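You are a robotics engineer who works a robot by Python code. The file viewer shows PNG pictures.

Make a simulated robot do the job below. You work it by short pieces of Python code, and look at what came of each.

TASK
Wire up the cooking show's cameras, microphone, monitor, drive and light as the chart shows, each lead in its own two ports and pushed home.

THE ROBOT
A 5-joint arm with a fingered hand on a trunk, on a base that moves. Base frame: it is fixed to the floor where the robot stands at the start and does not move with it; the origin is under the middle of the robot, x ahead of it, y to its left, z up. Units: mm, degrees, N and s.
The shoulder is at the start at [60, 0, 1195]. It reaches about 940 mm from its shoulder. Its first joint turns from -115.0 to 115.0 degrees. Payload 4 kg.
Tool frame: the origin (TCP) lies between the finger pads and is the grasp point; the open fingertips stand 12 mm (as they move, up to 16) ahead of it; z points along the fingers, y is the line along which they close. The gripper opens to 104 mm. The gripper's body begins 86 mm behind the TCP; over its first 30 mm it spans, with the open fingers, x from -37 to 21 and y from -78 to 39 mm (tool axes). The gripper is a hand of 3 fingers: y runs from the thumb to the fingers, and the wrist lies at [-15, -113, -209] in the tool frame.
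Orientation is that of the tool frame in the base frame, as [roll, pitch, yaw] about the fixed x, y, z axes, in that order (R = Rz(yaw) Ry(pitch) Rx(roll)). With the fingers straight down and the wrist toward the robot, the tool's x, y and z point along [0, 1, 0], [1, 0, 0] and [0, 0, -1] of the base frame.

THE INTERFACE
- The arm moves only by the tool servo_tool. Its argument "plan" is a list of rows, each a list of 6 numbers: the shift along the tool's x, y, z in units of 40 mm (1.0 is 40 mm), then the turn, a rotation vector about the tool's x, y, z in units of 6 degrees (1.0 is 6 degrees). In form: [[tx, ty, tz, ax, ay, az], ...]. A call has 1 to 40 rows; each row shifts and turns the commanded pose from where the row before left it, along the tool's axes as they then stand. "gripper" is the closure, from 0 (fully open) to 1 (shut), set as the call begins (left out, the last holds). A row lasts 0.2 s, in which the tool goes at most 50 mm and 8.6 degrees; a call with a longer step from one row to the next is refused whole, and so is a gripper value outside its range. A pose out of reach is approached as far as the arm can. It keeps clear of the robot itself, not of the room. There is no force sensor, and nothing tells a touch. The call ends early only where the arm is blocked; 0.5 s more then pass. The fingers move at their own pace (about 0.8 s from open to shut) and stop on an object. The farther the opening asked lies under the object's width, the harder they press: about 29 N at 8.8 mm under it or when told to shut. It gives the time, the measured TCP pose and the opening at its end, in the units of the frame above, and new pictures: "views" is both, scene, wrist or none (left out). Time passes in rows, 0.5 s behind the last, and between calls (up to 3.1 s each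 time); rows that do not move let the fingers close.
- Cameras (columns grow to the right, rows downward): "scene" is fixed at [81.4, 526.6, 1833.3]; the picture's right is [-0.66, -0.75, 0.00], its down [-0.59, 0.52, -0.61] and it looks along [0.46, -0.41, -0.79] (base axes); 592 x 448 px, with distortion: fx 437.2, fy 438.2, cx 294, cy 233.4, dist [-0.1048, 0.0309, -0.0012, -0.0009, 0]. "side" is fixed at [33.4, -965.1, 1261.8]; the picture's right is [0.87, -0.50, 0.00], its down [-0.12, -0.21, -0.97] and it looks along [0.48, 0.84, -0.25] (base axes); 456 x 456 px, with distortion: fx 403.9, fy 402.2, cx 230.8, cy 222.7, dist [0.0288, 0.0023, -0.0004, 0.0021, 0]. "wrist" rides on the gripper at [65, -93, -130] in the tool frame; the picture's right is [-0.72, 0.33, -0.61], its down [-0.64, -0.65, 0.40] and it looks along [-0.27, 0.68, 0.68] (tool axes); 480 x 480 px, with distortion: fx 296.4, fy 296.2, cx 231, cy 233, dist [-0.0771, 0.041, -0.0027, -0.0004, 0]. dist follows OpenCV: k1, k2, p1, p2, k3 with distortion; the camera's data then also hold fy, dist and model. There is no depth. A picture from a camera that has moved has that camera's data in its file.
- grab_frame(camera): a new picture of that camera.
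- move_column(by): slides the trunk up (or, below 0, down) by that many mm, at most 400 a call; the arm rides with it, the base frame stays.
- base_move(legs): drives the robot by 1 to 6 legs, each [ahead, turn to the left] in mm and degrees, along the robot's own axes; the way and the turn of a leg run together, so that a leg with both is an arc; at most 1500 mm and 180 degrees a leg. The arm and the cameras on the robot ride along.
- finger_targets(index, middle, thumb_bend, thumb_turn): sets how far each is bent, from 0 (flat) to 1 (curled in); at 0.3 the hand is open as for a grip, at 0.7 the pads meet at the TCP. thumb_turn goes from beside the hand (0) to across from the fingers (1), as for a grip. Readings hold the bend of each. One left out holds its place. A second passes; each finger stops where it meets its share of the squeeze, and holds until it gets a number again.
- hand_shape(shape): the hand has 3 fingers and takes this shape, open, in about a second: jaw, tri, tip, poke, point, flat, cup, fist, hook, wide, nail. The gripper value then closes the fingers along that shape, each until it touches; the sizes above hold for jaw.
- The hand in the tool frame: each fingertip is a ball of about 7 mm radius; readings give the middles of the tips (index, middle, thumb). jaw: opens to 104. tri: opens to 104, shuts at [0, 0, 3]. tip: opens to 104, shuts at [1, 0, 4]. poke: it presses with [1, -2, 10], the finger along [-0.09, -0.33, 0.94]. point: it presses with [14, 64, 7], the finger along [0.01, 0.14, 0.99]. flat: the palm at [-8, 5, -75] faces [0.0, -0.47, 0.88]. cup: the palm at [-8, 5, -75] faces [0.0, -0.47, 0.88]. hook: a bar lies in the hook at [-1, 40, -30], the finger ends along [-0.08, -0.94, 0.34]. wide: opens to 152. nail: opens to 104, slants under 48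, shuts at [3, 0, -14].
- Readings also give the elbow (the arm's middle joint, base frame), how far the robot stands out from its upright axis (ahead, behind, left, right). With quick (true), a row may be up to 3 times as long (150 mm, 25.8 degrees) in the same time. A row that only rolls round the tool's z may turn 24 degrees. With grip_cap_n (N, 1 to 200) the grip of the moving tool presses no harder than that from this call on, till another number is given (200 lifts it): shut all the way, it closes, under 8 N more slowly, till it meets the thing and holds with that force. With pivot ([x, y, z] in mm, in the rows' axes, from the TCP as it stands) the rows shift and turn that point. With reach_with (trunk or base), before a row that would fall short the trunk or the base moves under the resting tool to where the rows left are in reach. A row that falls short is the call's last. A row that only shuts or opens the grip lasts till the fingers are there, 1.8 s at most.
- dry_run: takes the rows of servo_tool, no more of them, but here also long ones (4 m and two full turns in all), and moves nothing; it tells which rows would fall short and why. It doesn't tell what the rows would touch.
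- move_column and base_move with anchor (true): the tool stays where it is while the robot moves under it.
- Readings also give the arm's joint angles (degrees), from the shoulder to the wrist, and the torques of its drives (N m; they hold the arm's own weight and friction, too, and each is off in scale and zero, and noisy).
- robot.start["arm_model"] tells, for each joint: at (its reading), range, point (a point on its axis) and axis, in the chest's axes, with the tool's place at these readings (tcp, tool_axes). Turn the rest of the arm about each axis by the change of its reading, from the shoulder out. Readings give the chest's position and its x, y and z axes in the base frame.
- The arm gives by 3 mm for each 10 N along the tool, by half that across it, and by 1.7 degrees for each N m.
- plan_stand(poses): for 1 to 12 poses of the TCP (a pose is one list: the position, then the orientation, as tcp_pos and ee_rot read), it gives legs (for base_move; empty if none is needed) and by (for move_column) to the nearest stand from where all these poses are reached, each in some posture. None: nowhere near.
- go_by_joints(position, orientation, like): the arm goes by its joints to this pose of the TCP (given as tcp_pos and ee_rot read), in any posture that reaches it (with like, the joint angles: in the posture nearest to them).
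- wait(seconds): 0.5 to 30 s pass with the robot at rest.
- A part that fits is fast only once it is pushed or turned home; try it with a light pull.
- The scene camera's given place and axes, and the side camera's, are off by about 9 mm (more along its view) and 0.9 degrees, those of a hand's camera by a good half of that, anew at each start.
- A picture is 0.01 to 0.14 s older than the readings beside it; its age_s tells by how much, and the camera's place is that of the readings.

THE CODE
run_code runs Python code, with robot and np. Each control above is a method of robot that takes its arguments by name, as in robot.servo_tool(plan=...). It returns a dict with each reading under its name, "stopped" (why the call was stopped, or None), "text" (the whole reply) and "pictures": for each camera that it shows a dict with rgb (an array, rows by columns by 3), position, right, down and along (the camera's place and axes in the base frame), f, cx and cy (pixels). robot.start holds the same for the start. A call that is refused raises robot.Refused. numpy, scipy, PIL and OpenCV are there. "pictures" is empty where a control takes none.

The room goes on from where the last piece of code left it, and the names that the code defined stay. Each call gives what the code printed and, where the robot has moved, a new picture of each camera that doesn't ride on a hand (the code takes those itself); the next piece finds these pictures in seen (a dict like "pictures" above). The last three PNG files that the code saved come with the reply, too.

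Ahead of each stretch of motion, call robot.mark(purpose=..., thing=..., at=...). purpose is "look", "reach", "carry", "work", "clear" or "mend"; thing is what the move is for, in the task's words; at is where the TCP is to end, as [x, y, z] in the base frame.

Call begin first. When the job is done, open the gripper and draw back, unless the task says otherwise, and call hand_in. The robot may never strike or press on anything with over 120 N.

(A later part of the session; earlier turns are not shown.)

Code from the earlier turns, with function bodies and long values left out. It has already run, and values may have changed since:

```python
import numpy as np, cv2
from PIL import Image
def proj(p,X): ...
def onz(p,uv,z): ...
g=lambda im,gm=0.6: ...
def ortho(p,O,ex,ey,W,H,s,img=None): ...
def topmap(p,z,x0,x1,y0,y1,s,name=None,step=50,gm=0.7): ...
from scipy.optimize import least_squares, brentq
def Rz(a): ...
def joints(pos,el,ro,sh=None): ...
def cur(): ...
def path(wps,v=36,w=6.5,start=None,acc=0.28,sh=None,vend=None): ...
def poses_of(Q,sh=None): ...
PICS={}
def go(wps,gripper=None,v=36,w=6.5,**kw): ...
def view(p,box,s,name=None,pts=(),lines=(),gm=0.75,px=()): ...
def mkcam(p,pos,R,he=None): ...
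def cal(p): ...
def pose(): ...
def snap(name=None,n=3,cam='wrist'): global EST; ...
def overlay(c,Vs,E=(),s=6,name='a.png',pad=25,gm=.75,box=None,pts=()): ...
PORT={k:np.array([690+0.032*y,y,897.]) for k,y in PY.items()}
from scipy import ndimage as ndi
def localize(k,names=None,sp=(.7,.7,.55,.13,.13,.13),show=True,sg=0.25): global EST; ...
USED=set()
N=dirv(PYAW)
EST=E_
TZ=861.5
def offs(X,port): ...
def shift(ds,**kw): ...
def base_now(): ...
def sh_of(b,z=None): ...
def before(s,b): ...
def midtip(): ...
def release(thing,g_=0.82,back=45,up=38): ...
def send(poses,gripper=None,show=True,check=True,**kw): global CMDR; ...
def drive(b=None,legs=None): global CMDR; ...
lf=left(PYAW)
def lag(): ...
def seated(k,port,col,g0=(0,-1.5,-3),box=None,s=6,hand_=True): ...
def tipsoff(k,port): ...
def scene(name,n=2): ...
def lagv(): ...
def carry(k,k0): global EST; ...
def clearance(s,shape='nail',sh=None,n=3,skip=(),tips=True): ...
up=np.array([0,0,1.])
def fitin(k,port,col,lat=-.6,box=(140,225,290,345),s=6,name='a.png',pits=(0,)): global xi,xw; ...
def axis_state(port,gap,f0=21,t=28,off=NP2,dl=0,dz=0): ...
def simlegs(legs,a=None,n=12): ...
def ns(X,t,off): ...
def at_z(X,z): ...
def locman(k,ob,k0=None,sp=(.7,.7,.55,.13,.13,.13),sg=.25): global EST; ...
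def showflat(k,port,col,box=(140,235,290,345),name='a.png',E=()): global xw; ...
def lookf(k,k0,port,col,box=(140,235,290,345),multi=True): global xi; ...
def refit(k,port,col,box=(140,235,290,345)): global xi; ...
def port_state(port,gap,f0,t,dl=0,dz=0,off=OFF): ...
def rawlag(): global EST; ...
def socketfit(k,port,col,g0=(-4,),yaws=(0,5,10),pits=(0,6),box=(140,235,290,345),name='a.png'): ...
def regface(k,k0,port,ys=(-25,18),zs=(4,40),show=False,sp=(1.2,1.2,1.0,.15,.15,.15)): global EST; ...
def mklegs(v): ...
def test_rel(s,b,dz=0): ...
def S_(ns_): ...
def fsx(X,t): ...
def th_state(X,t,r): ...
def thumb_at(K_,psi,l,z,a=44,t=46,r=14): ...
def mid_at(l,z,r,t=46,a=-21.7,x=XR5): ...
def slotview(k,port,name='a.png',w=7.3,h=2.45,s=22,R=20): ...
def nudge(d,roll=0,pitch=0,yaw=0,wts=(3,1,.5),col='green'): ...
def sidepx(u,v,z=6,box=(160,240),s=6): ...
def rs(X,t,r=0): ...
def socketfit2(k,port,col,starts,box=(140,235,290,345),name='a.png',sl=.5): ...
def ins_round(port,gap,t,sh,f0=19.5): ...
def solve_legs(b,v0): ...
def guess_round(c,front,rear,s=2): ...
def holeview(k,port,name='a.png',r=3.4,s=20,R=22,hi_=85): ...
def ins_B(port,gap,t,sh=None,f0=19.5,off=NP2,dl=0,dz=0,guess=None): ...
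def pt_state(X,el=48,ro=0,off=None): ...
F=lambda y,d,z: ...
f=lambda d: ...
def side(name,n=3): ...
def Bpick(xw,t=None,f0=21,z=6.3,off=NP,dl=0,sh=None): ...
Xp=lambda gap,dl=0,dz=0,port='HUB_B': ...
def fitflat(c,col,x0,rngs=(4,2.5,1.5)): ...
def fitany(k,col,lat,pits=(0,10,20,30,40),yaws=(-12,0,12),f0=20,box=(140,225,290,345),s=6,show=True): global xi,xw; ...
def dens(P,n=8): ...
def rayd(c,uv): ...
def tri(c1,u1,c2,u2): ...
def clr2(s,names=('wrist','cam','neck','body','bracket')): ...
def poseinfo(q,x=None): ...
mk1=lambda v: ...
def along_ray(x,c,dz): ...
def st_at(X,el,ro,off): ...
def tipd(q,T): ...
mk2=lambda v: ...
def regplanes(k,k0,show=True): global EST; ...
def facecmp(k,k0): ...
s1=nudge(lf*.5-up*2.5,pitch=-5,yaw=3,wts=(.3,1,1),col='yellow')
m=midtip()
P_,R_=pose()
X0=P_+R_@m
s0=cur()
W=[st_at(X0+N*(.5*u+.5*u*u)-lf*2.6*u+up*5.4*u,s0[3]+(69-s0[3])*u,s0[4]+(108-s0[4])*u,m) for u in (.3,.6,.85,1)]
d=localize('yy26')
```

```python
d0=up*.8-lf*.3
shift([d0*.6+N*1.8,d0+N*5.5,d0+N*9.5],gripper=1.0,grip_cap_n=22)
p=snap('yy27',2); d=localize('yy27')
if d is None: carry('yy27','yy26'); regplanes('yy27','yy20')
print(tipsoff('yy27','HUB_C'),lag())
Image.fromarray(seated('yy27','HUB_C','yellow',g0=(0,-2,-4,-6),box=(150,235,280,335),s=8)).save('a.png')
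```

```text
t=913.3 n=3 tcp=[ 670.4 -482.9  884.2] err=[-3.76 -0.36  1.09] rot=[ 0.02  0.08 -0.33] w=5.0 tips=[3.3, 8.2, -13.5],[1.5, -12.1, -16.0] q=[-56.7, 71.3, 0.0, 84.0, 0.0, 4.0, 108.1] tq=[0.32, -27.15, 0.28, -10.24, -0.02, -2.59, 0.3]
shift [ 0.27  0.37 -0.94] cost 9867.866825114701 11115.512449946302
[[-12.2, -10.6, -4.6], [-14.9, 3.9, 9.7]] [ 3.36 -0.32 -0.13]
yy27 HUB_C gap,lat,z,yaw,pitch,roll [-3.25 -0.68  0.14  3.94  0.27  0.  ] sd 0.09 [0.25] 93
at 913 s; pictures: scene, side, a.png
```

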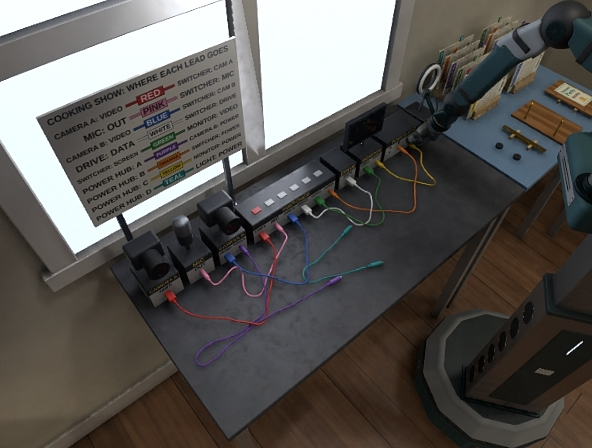

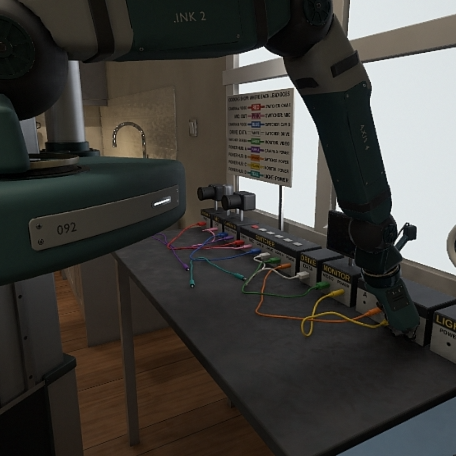

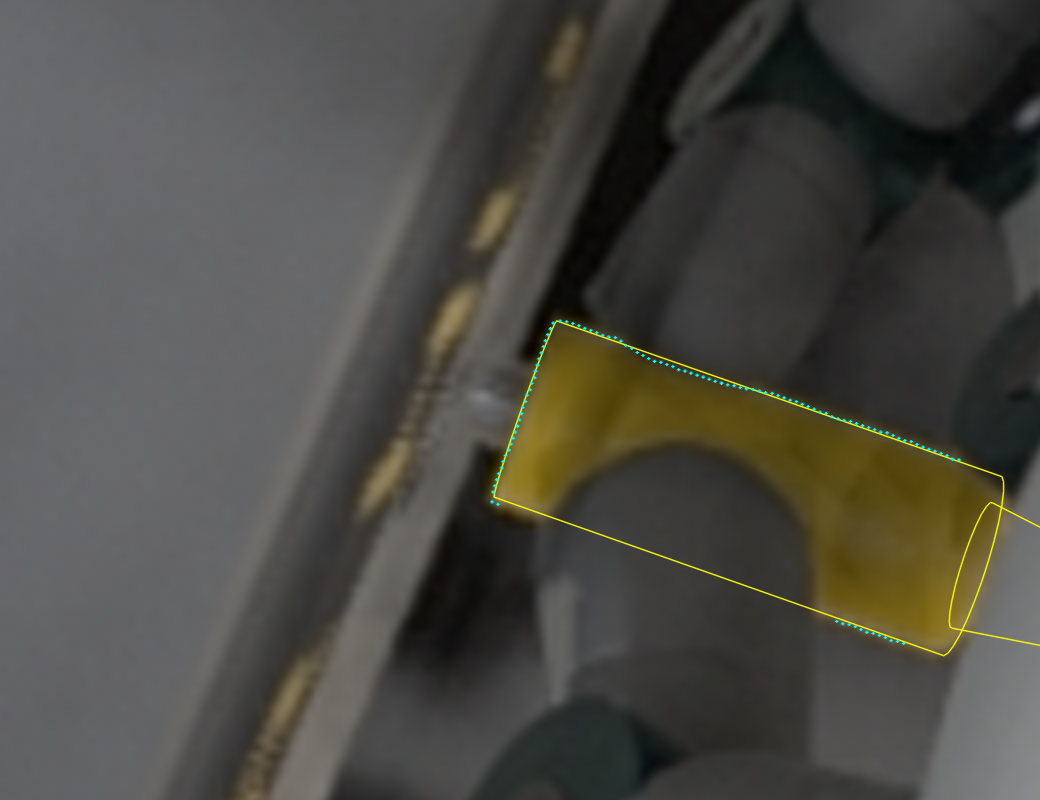

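```python
s0=cur(); L_=lagv()
sG=axis_state('HUB_C',3.3,f0=21.5,t=27,off=np.array([2.8,-2.0,-14.8])); print(sG-s0)
shift([-L_],gripper=0.84)
s1=cur(); send(poses_of([s1+(sG-s1)*u for u in (.4,.8,1)]))
p=snap('yy28',3); d=localize('yy28')
if d is None: carry('yy28','yy20'); regplanes('yy28','yy20')
print(tipsoff('yy28','HUB_C'),lag())
Image.fromarray(seated('yy28','HUB_C','yellow',g0=(-3,-4,-6),box=(150,235,280,335),s=8)).save('a.png')
```

```text
[-11.32   3.79  -2.66  -0.55   0.86]
t=914.8 n=1 tcp=[ 670.  -482.8  885.8] err=[ 2.25 -0.79  2.3 ] rot=[-0.07 -0.13  0.09] w=16.9 tips=[3.0, 16.3, -13.8],[2.7, -16.4, -14.2] q=[-56.7, 71.0, 0.0, 84.5, 0.0, 3.6, 108.1] tq=[-0.44, -22.34, 0.13, -4.53, -0.01, -0.36, 0.04]
t=916.5 n=3 tcp=[ 660.6 -477.4  879.8] err=[ 0.82  1.22 -0.92] rot=[0.08 0.03 0.02] w=16.9 tips=[3.0, 16.3, -13.8],[2.7, -16.4, -14.2] q=[-57.2, 70.9, 0.0, 86.7, 0.0, 1.2, 109.1] tq=[0.1, -22.28, 0.14, -3.87, 0.01, -0.47, -0.01]
shift [ 0.29 -0.07  0.31] cost 1602.6588405430196 3682.350747915483
[[-22.9, -12.1, -13.8], [-23.4, 12.4, 7.9]] [-0.76 -0.56 -0.52]
yy28 HUB_C gap,lat,z,yaw,pitch,roll [-3.17 -0.03  0.25 -1.37  0.32  0.  ] sd 0.06 [0.21] 132
at 917 s; pictures: scene, side, a.png
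```

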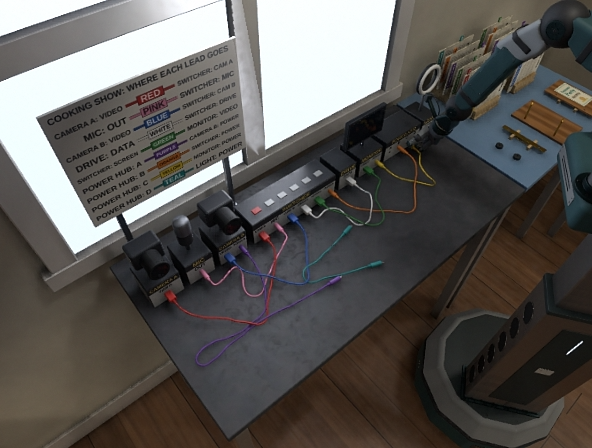

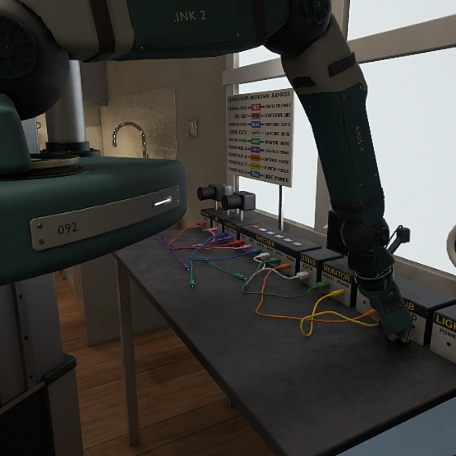

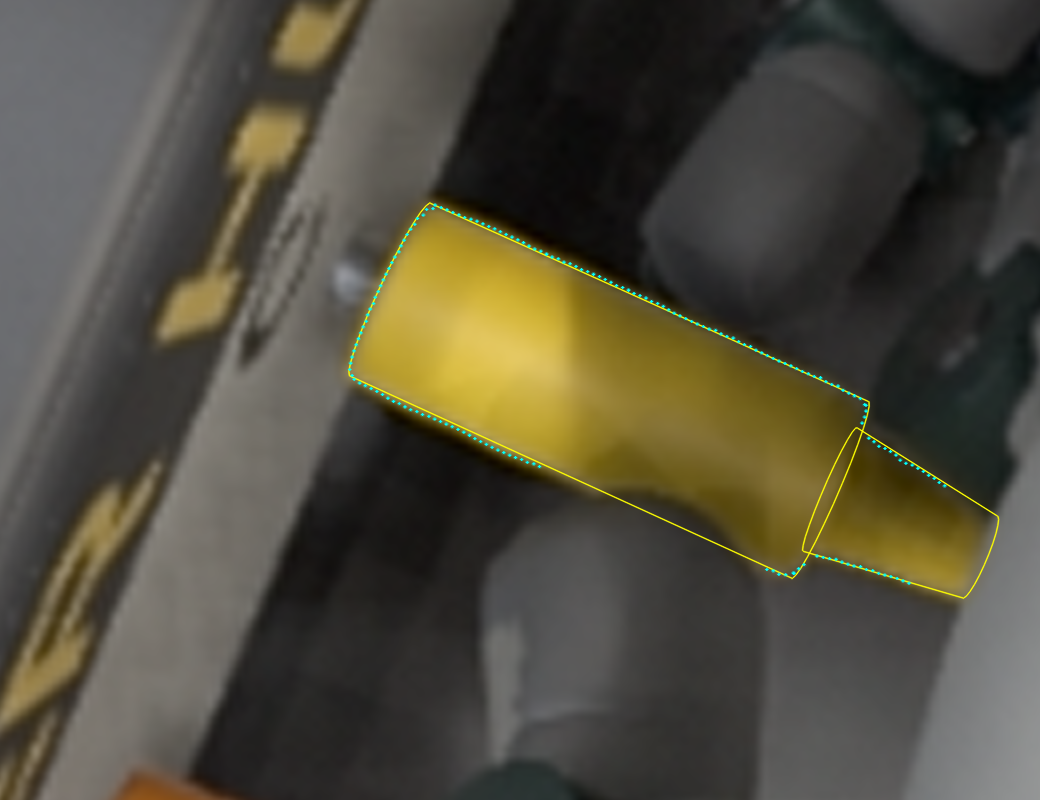

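```python
shift([-lf*1.0+up*1.0-N*.8,-lf*1.0+up*1.0-N*.8],gripper=1.0,grip_cap_n=26)
shift([N*1,N*4.5,N*8,N*10.8])
p=snap('yy29',3); d=localize('yy29')
if d is None: carry('yy29','yy28'); regplanes('yy29','yy20')
print(tipsoff('yy29','HUB_C'),lag())
Image.fromarray(seated('yy29','HUB_C','yellow',g0=(0,-1.5,-3),box=(150,235,280,335),s=8)).save('a.png')
```

```text
t=917.4 n=2 tcp=[ 659.1 -478.   880.1] err=[-1.12  0.4  -0.51] rot=[0.11 0.05 0.03] w=8.8 tips=[4.9, 9.4, -14.7],[2.9, -13.0, -16.4] q=[-57.1, 70.8, 0.0, 86.9, 0.0, 1.1, 109.1] tq=[-0.15, -21.64, 0.19, -4.57, 0.01, -0.34, 0.08]
t=918.4 n=4 tcp=[ 662.5 -479.4  878.4] err=[-7.4  -1.13 -1.7 ] rot=[-0.07  0.06 -0.14] w=7.0 tips=[4.9, 9.4, -14.7],[1.2, -10.8, -15.6] q=[-56.9, 71.5, 0.0, 85.4, 0.0, 2.3, 109.0] tq=[1.4, -28.76, 0.24, -11.86, -0.02, -3.31, 0.39]
shift [-0.45  0.03  0.41] cost 3378.1682369999526 6007.128129819146
[[-19.5, -10.3, -9.2], [-23.1, 5.5, 3.4]] [6.92 0.59 1.36]
yy29 HUB_C gap,lat,z,yaw,pitch,roll [-3.01 -0.9   0.05  4.4   1.34  0.  ] sd 0.08 [0.28] 123
at 918 s; pictures: scene, side, a.png
```

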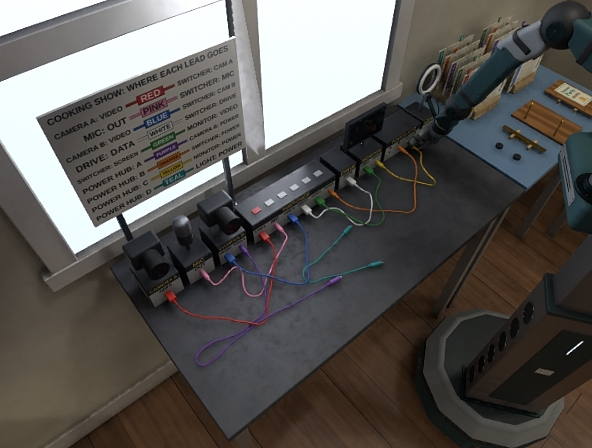

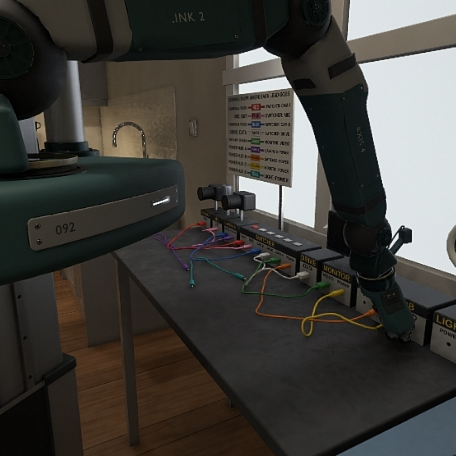

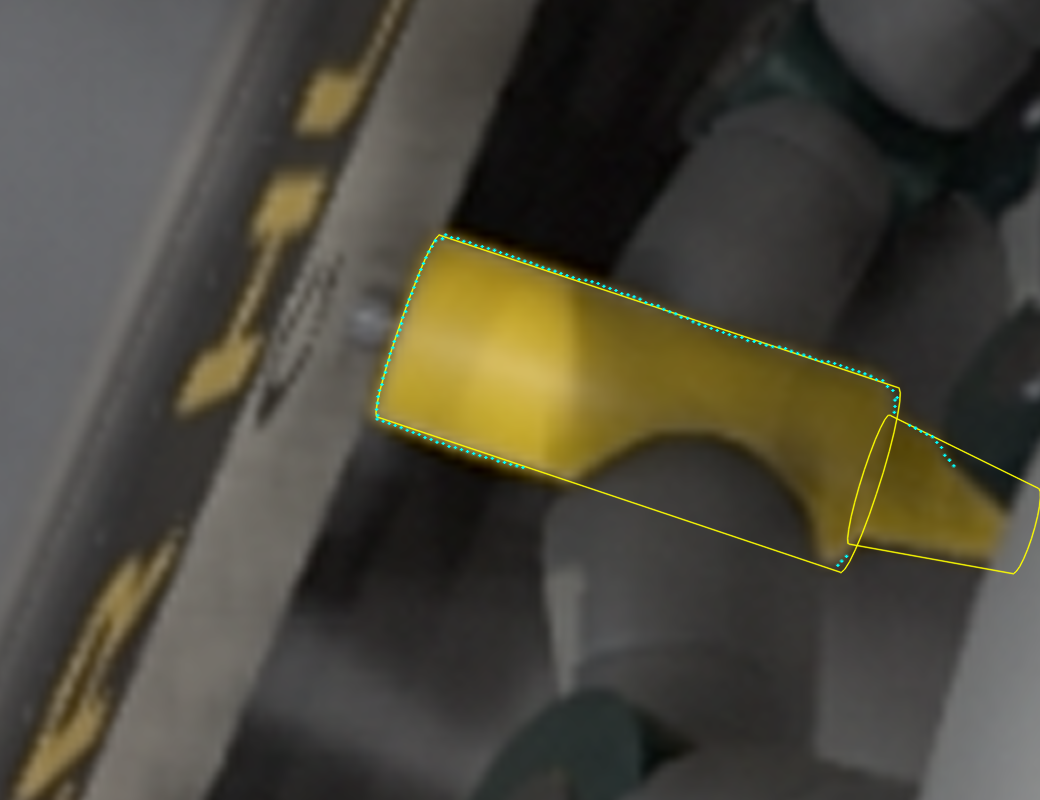

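```python
shift([lf*1.3+up*1.3-N*.5,lf*2.6+up*2.6-N*.3,lf*2.6+up*2.6+N*.7])
p=snap('yy30',3); d=localize('yy30')
if d is None: carry('yy30','yy29'); regplanes('yy30','yy20')
print(tipsoff('yy30','HUB_C'),lag())
Image.fromarray(seated('yy30','HUB_C','yellow',g0=(0,-1.5,-3),box=(150,235,280,335),s=8)).save('a.png')
```

```text
t=919.4 n=3 tcp=[ 664.8 -478.9  879.5] err=[ 0.93 -1.66 -1.47] rot=[ 0.24  0.24 -0.26] w=7.0 tips=[4.9, 9.4, -14.7],[1.3, -11.2, -16.9] q=[-57.1, 71.4, 0.0, 84.9, 0.0, 3.1, 109.1] tq=[-0.37, -29.37, 0.2, -12.46, -0.02, -3.52, 0.15]
shift [-0.21  0.    0.17] cost 5156.117112954415 5868.590383830802
[[-17.1, -9.0, -7.6], [-21.2, 6.3, 6.2]] [5.55 1.81 2.01]
yy30 HUB_C gap,lat,z,yaw,pitch,roll [-0.2  -0.43  0.17  2.8   0.74  0.  ] sd 0.07 [0.23] 132
at 919 s; pictures: scene, side, a.png
```

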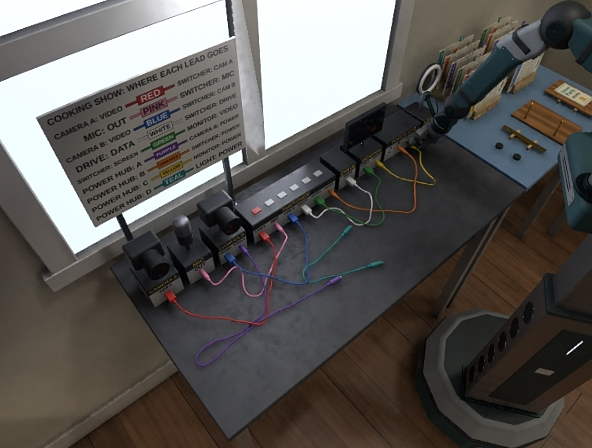

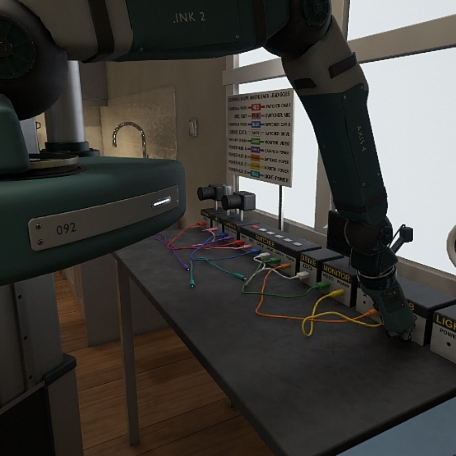

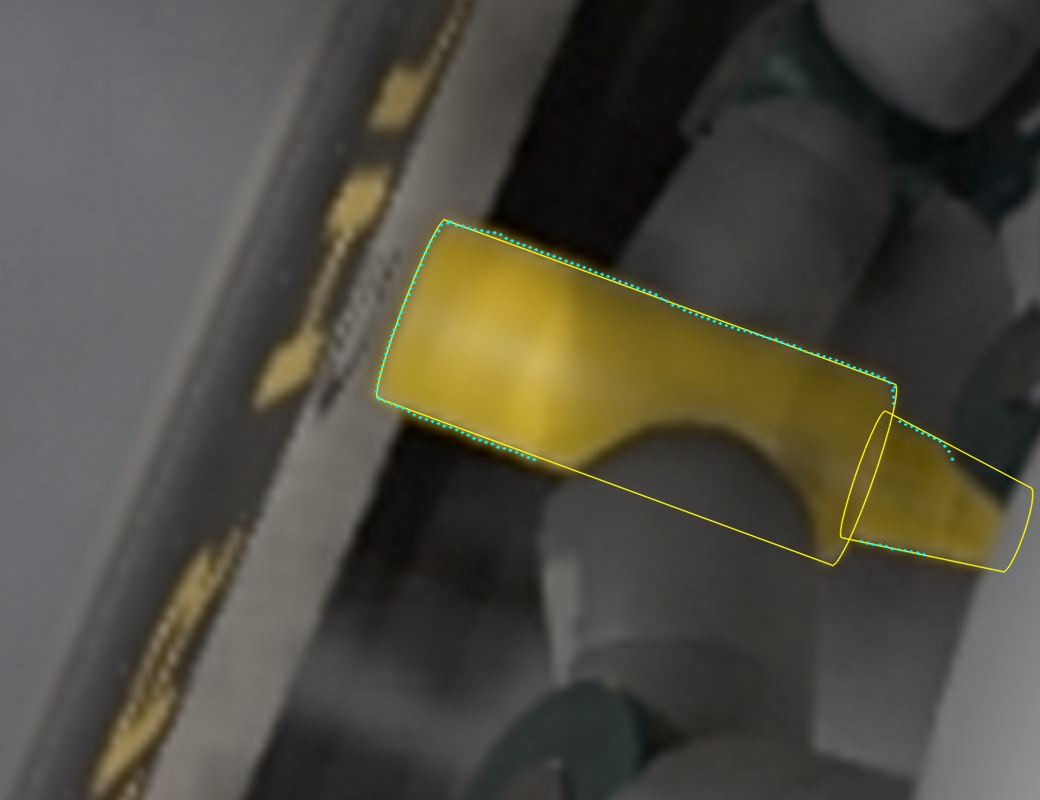

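```python
L_=N*6+lf*1.6+up*1.8; shift([-N*3.5-lf*.3-up*.5,-L_-N*1.5,-L_-N*4.2])
p=snap('yy31',3); d=localize('yy31')
if d is None: carry('yy31','yy30'); regplanes('yy31','yy20')
print(tipsoff('yy31','HUB_C'),lag())
Image.fromarray(seated('yy31','HUB_C','yellow',g0=(0,-1.5,-3),box=(150,235,280,335),s=8)).save('a.png')
cs=scene('sc104',5); topmap(cs,TZ+4,280,740,-680,500,1.2,name='b.png')
```

```text
t=920.3 n=3 tcp=[ 662.8 -478.8  880.9] err=[7.54 1.07 2.76] rot=[ 0.16 -0.09 -0.04] w=6.6 tips=[4.2, 9.3, -13.9],[3.4, -10.9, -16.2] q=[-57.1, 70.9, 0.0, 86.0, 0.0, 2.5, 109.2] tq=[-1.46, -22.19, 0.24, -3.53, -0.04, -0.01, -0.09]
shift [0.27 0.52 0.04] cost 3899.1251798736153 5809.6163555992025
[[-19.4, -8.0, -7.7], [-21.0, 6.1, 6.9]] [-2.72  0.59 -0.07]
yy31 HUB_C gap,lat,z,yaw,pitch,roll [-0.15 -0.31  0.33  1.58 -0.16  0.  ] sd 0.07 [0.18] 130
at 920 s; pictures: scene, side, a.png, b.png
```

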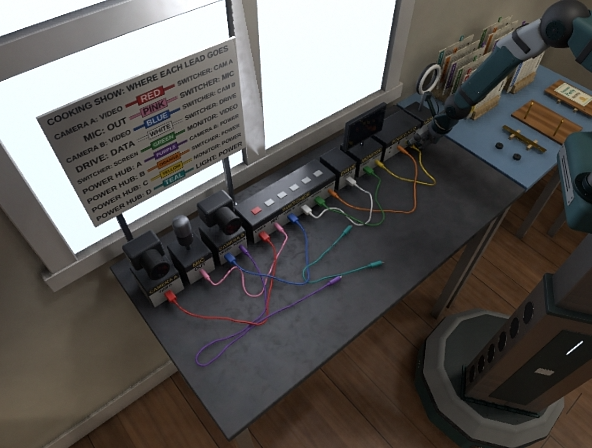

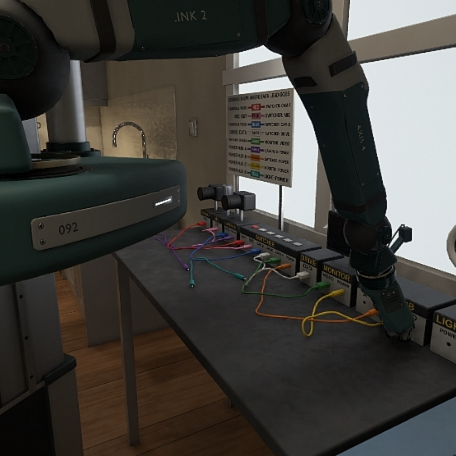

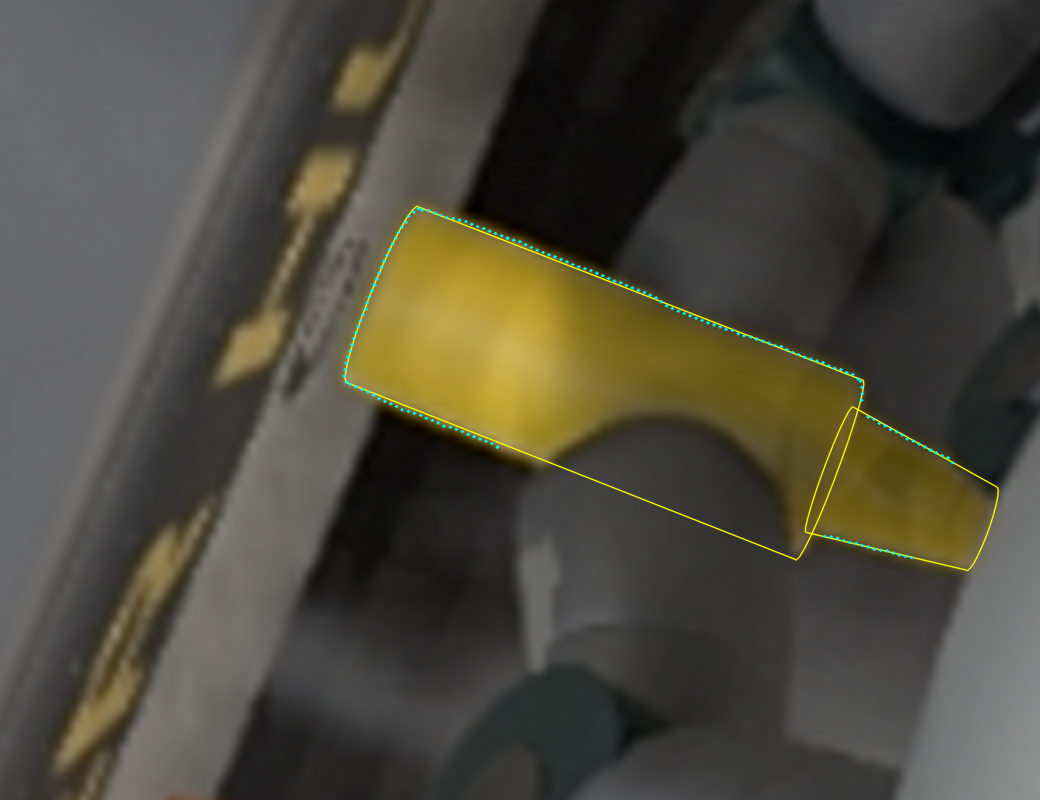

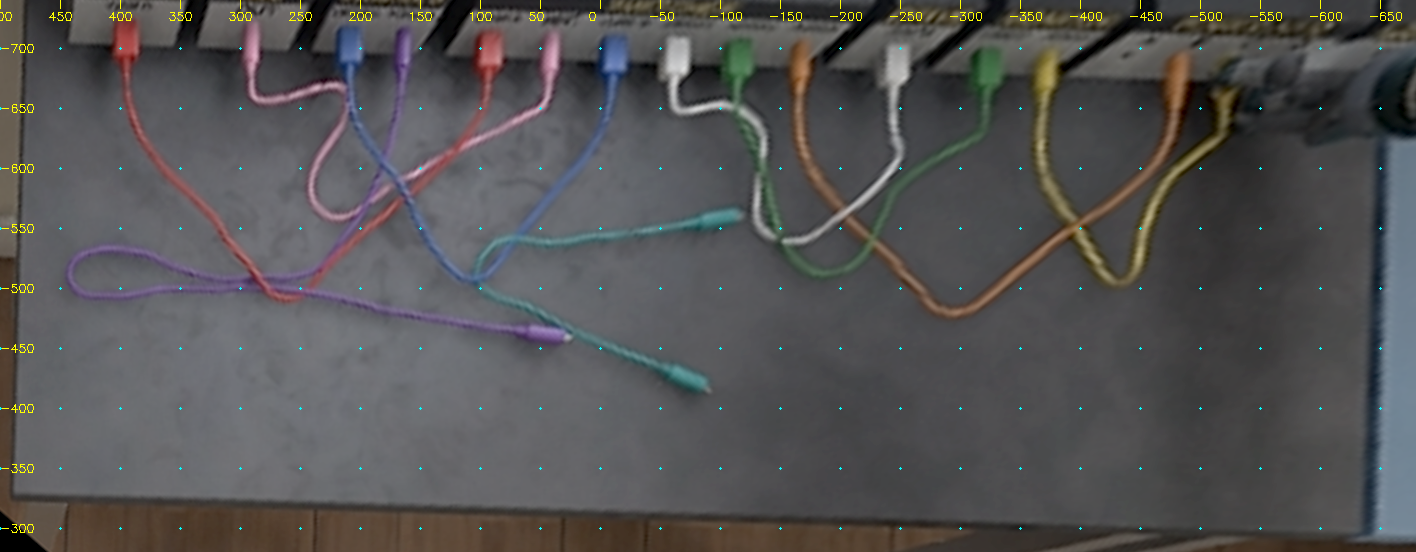

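```python
USED.add('HUB_C') if isinstance(USED,set) else USED.append('HUB_C')
# finer look at the teal and purple ends in the last near wrist picture
c=cal(PICS['yy1']); xt2=guess_round(c,(325,214),(322,165)); xt2,E,Vs=fitflat(c,'teal',xt2)
xp2=guess_round(c,(294,36),(283,2)); print('purple',xp2)
bL=np.array([4,10,-88.5]); shL=sh_of(bL)
sT2,t_,y=Bpick(xt2,None,f0=21,sh=shL); print(sT2,t_,joints(sT2[:3],sT2[3],sT2[4],shL))
hovL=sT2+[0,0,62,0,0]; sb=before(hovL,bL); print(sb,joints(sb[:3],sb[3],sb[4]))
legs=solve_legs(bL,[-200,-38,-280]); print(legs)
P=simlegs(legs); rel=Rz(-base_now()[2])@np.r_[sb[:2]-base_now()[:2],0]
print(np.array([np.r_[b_,(b_[:2]+(Rz(b_[2])@rel)[:2])] for b_ in P[::3]]).round(0), np.hypot(P[:,0]-335,P[:,1]+590).min())
im=topmap(cs,TZ+4,380,640,-160,200,4,name='a.png',step=20)
```

```text
plug [ 422.86  -84.1     5.65 -113.27   -0.67    0.  ] [0.17] tips [[139.3, 28.1, 31.8], [171.4, 7.9, 34.0]]
purple [ 462.5    34.42  867.35 -102.13    0.      0.  ]
[433.98 -64.56 853.2   50.84  22.31] -13.876011640461428 [-82.88  70.3  120.88 -50.33  22.31 407.5 ]
[ 422.02 -299.    915.2    50.84   22.31] [-82.88  59.04 128.61 -46.81  22.31 368.37]
[[-202.8664333458965, -44.77014513267826], [-280.0, 12.9296897177285]]
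[[  17. -462.  -57.  422. -299.]
 [  -6. -418.  -68.  422. -336.]
 [ -21. -369.  -79.  416. -372.]
 [ -25. -319.  -90.  402. -406.]
 [ -20. -268. -101.  382. -437.]
 [  -8. -199.  -98.  403. -345.]
 [  -0. -130.  -95.  419. -252.]
 [   4.  -60.  -92.  429. -159.]
 [   4.   10.  -88.  434.  -65.]] 342.2379249008848
at 920 s; pictures: a.png
```

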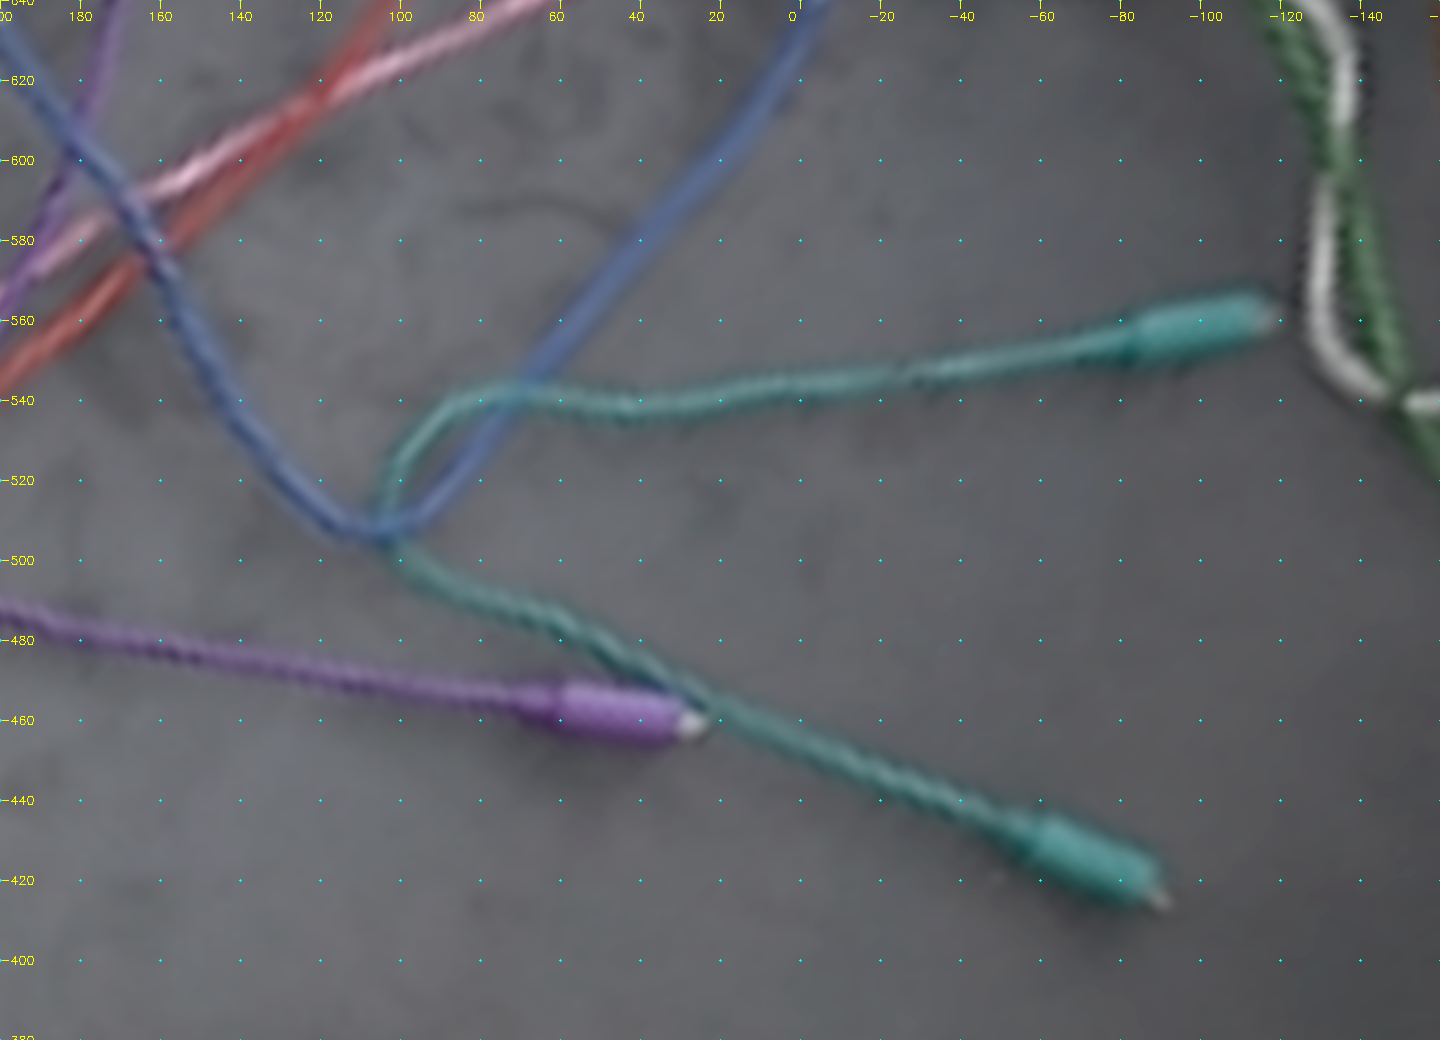

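```python
c6=cal(PICS['yy6'])
im=view(cs,(470,90,592,230),7,gm=.6,name='a.png')
for uv in ((528,187),(530,186),(532,186)):
    print(tri(c6,(np.array([495,124])+.5)/2-.5,cs,np.array(uv,float)))
print('our corner',onz(c6,(np.array([512,149])+.5)/2-.5,TZ))
c5=cal(PICS['yy5'])
# left edge of the side table from two wrist views: height at which they agree
for h in (0,10,20,30,40):
    a=onz(c5,(np.array([600,119])+.5)/2-.5,TZ+h); b=onz(c6,(np.array([0,294])+.5)/2-.5,TZ+h); b2=onz(c6,(np.array([480,127])+.5)/2-.5,TZ+h)
    print(h,a.round(0),np.interp(a[0],[b2[0],b[0]],[b2[1],b[1]]).round(0),b2.round(0))
topmap(cs,TZ+20,250,750,-1000,-550,2,name='b.png')
```

```text
(array([ 296.15, -658.72,  856.04]), np.float64(3.867289317559669))
(array([ 293.75, -660.97,  857.71]), np.float64(10.193051829842007))
(array([ 289.39, -662.78,  857.78]), np.float64(14.336670100802511))
our corner [ 313.91 -642.07  861.5 ]
0 [ 522. -657.  862.] -660.0 [ 332. -656.  862.]
10 [ 523. -651.  872.] -656.0 [ 357. -653.  872.]
20 [ 524. -646.  882.] -653.0 [ 382. -650.  882.]
30 [ 524. -640.  892.] -649.0 [ 407. -646.  892.]
40 [ 525. -635.  902.] -645.0 [ 433. -643.  902.]
at 920 s; pictures: a.png, b.png
```

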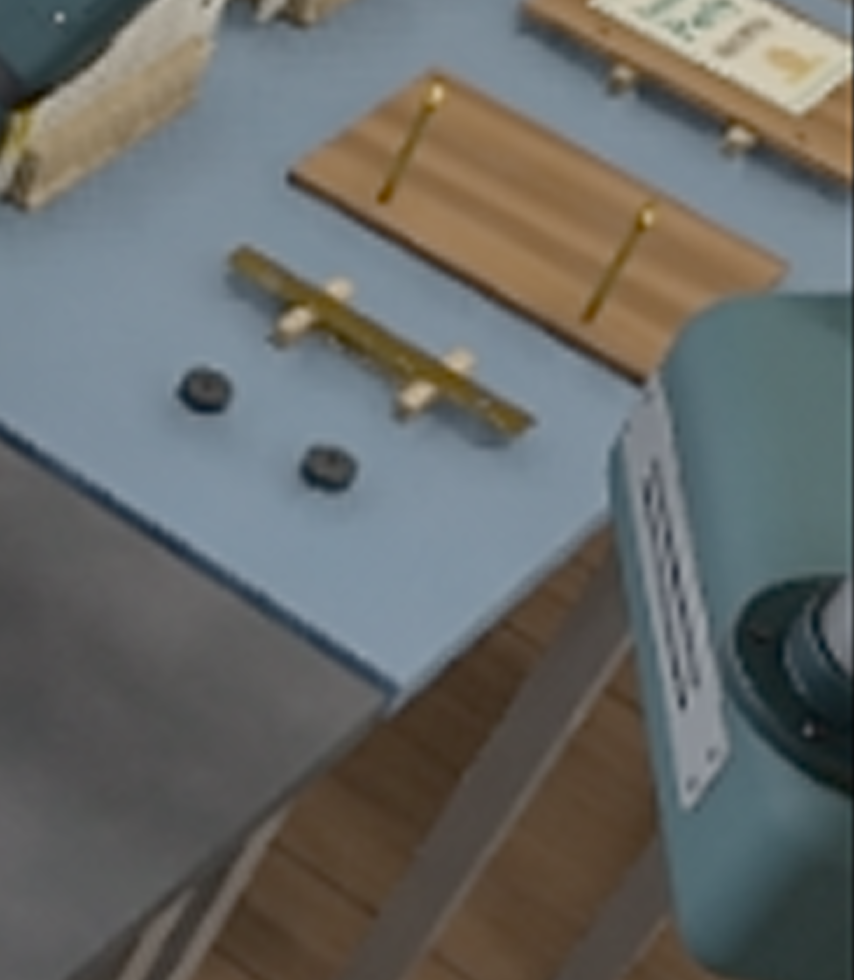

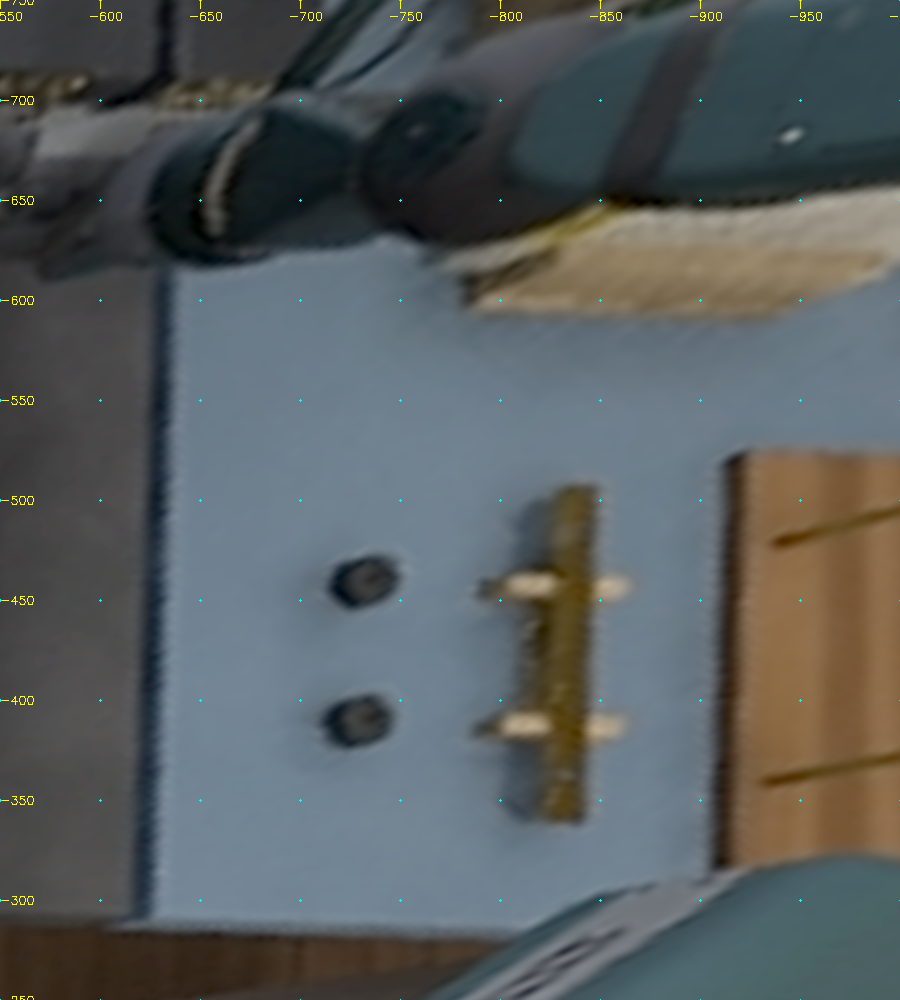

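```python
W=release('yellow lead',0.8,back=42,up=42)
W[1][2]+=8
mid=np.r_[520,-420,TZ+90,57,65]
Q=path(W+[mid,sb],v=40,w=8); print([clearance(q,n=1,skip=('HUB_C',))[0][0] for q in Q]); print([int(joints(q[:3],q[3],q[4])[5]) for q in Q])
go(W+[mid,sb],v=40,w=8)
robot.mark(purpose='reach',thing='teal lead',at=[float(v) for v in sT2[:3]])
drive(legs=solve_legs(bL,[-200,-38,-280]))
p=snap('t1',3)
Image.fromarray(PICS['t1']['rgb']).resize((960,960),Image.BICUBIC).save('b.png')
```

```text
[10, 20, 33, 49, 60, 67, 73, 78, 83, 87, 89, 90, 90, 87, 83, 77, 71, 65, 62, 60]
[551, 535, 508, 471, 447, 434, 423, 415, 407, 399, 390, 383, 376, 371, 368, 366, 365, 366, 367, 368]
t=926.0 n=20 tcp=[ 423.2 -298.4  914.8] err=[ 1.18  0.6  -0.4 ] rot=[ 0.15 -0.17 -0.04] w=21.3 tips=[2.5, 17.9, -13.2],[1.8, -17.8, -15.1] q=[-82.7, 58.9, 0.0, 128.5, 0.0, -46.8, 22.5] tq=[-0.57, -16.48, 0.1, -0.71, 0.0, -0.75, 0.12]
base 930.3 [  7.6   10.6  -89.11] shoulder [   8.54  -49.39 1326.95  -89.11] tcp [438.7, -70.1, 915.6]
at 930 s; pictures: scene, side, b.png
```

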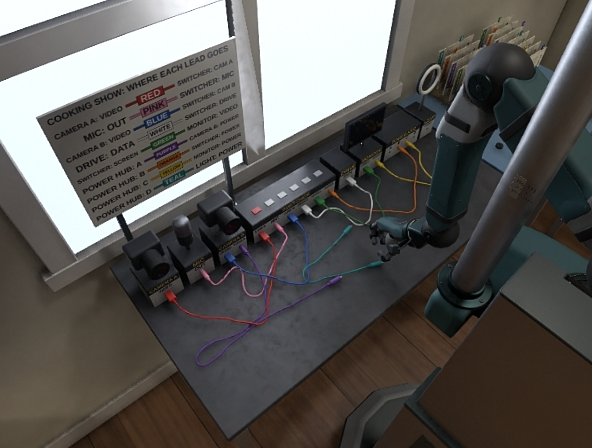

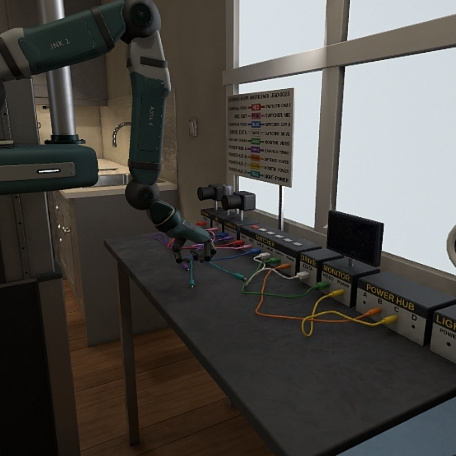

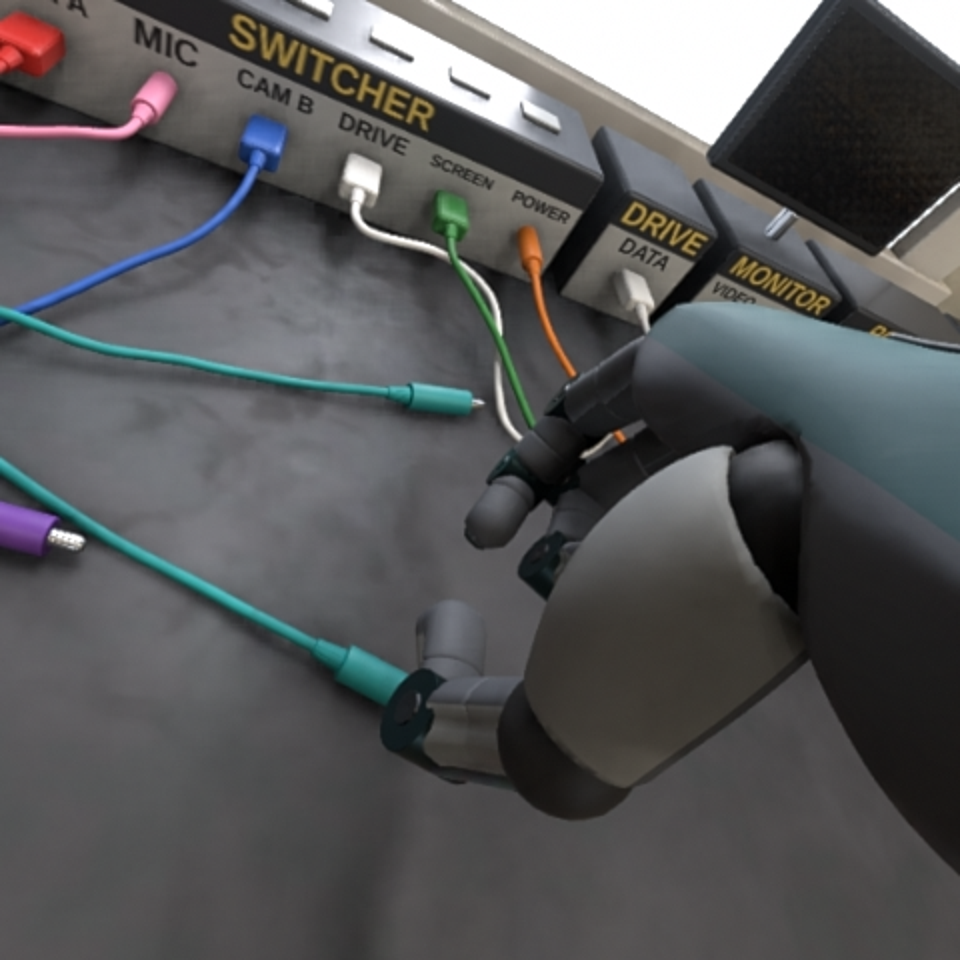

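```python
c=cal(PICS['t1'])
xt,E,Vs=fitflat(c,'teal',xt2,rngs=(6,4,2.5,1.5)); overlay(c,Vs,E,s=8,name='b.png',pad=35)
s,t_,y=Bpick(xt,None,f0=22); print(s,t_,y,clearance(s,n=5))
assert np.linalg.norm(xt[:2]-xt2[:2])<6
go([s+[0,0,14,0,0],s+[0,0,1.2,0,0]],gripper=0.78,v=22)
p=snap('t2',3); c=cal(p)
xt,E,Vs=fitflat(c,'teal',xt); overlay(c,Vs,E,s=8,name='a.png',pad=35); print(lag())
```

```text
plug [ 423.47  -82.75    5.8  -112.82   -0.97    0.  ] [0.1] tips [[-16.9, 27.8, 61.6], [-16.6, -7.9, 63.1]]
[434.81 -62.25 853.19  50.9   22.02] -13.679605513324072 -112.82048846157635 [(-2, 'idxtip', 'table'), (-2, 'thtip', 'table'), (2, 'idxDIP', 'table'), (6, 'midPIP', 'table'), (6, 'thIP', 'table')]
t=932.0 n=7 tcp=[433.7 -64.4 854.5] err=[-1.11 -2.15  0.11] rot=[ 0.02 -0.01 -0.08] w=22.5 tips=[3.2, 18.7, -13.5],[2.1, -18.7, -15.3] q=[-83.7, 69.8, 0.0, 121.7, 0.0, -50.7, 22.1] tq=[-0.06, -17.61, 0.36, -0.21, -0.03, -0.64, 0.06]
plug [ 422.99  -83.36    6.32 -112.33   -1.09    0.  ] [0.22] tips [[-21.9, 21.6, 0.9], [-20.8, -15.8, 2.4]]
[ 0.17  1.4  -0.5 ]
at 932 s; pictures: scene, side, b.png, a.png
```

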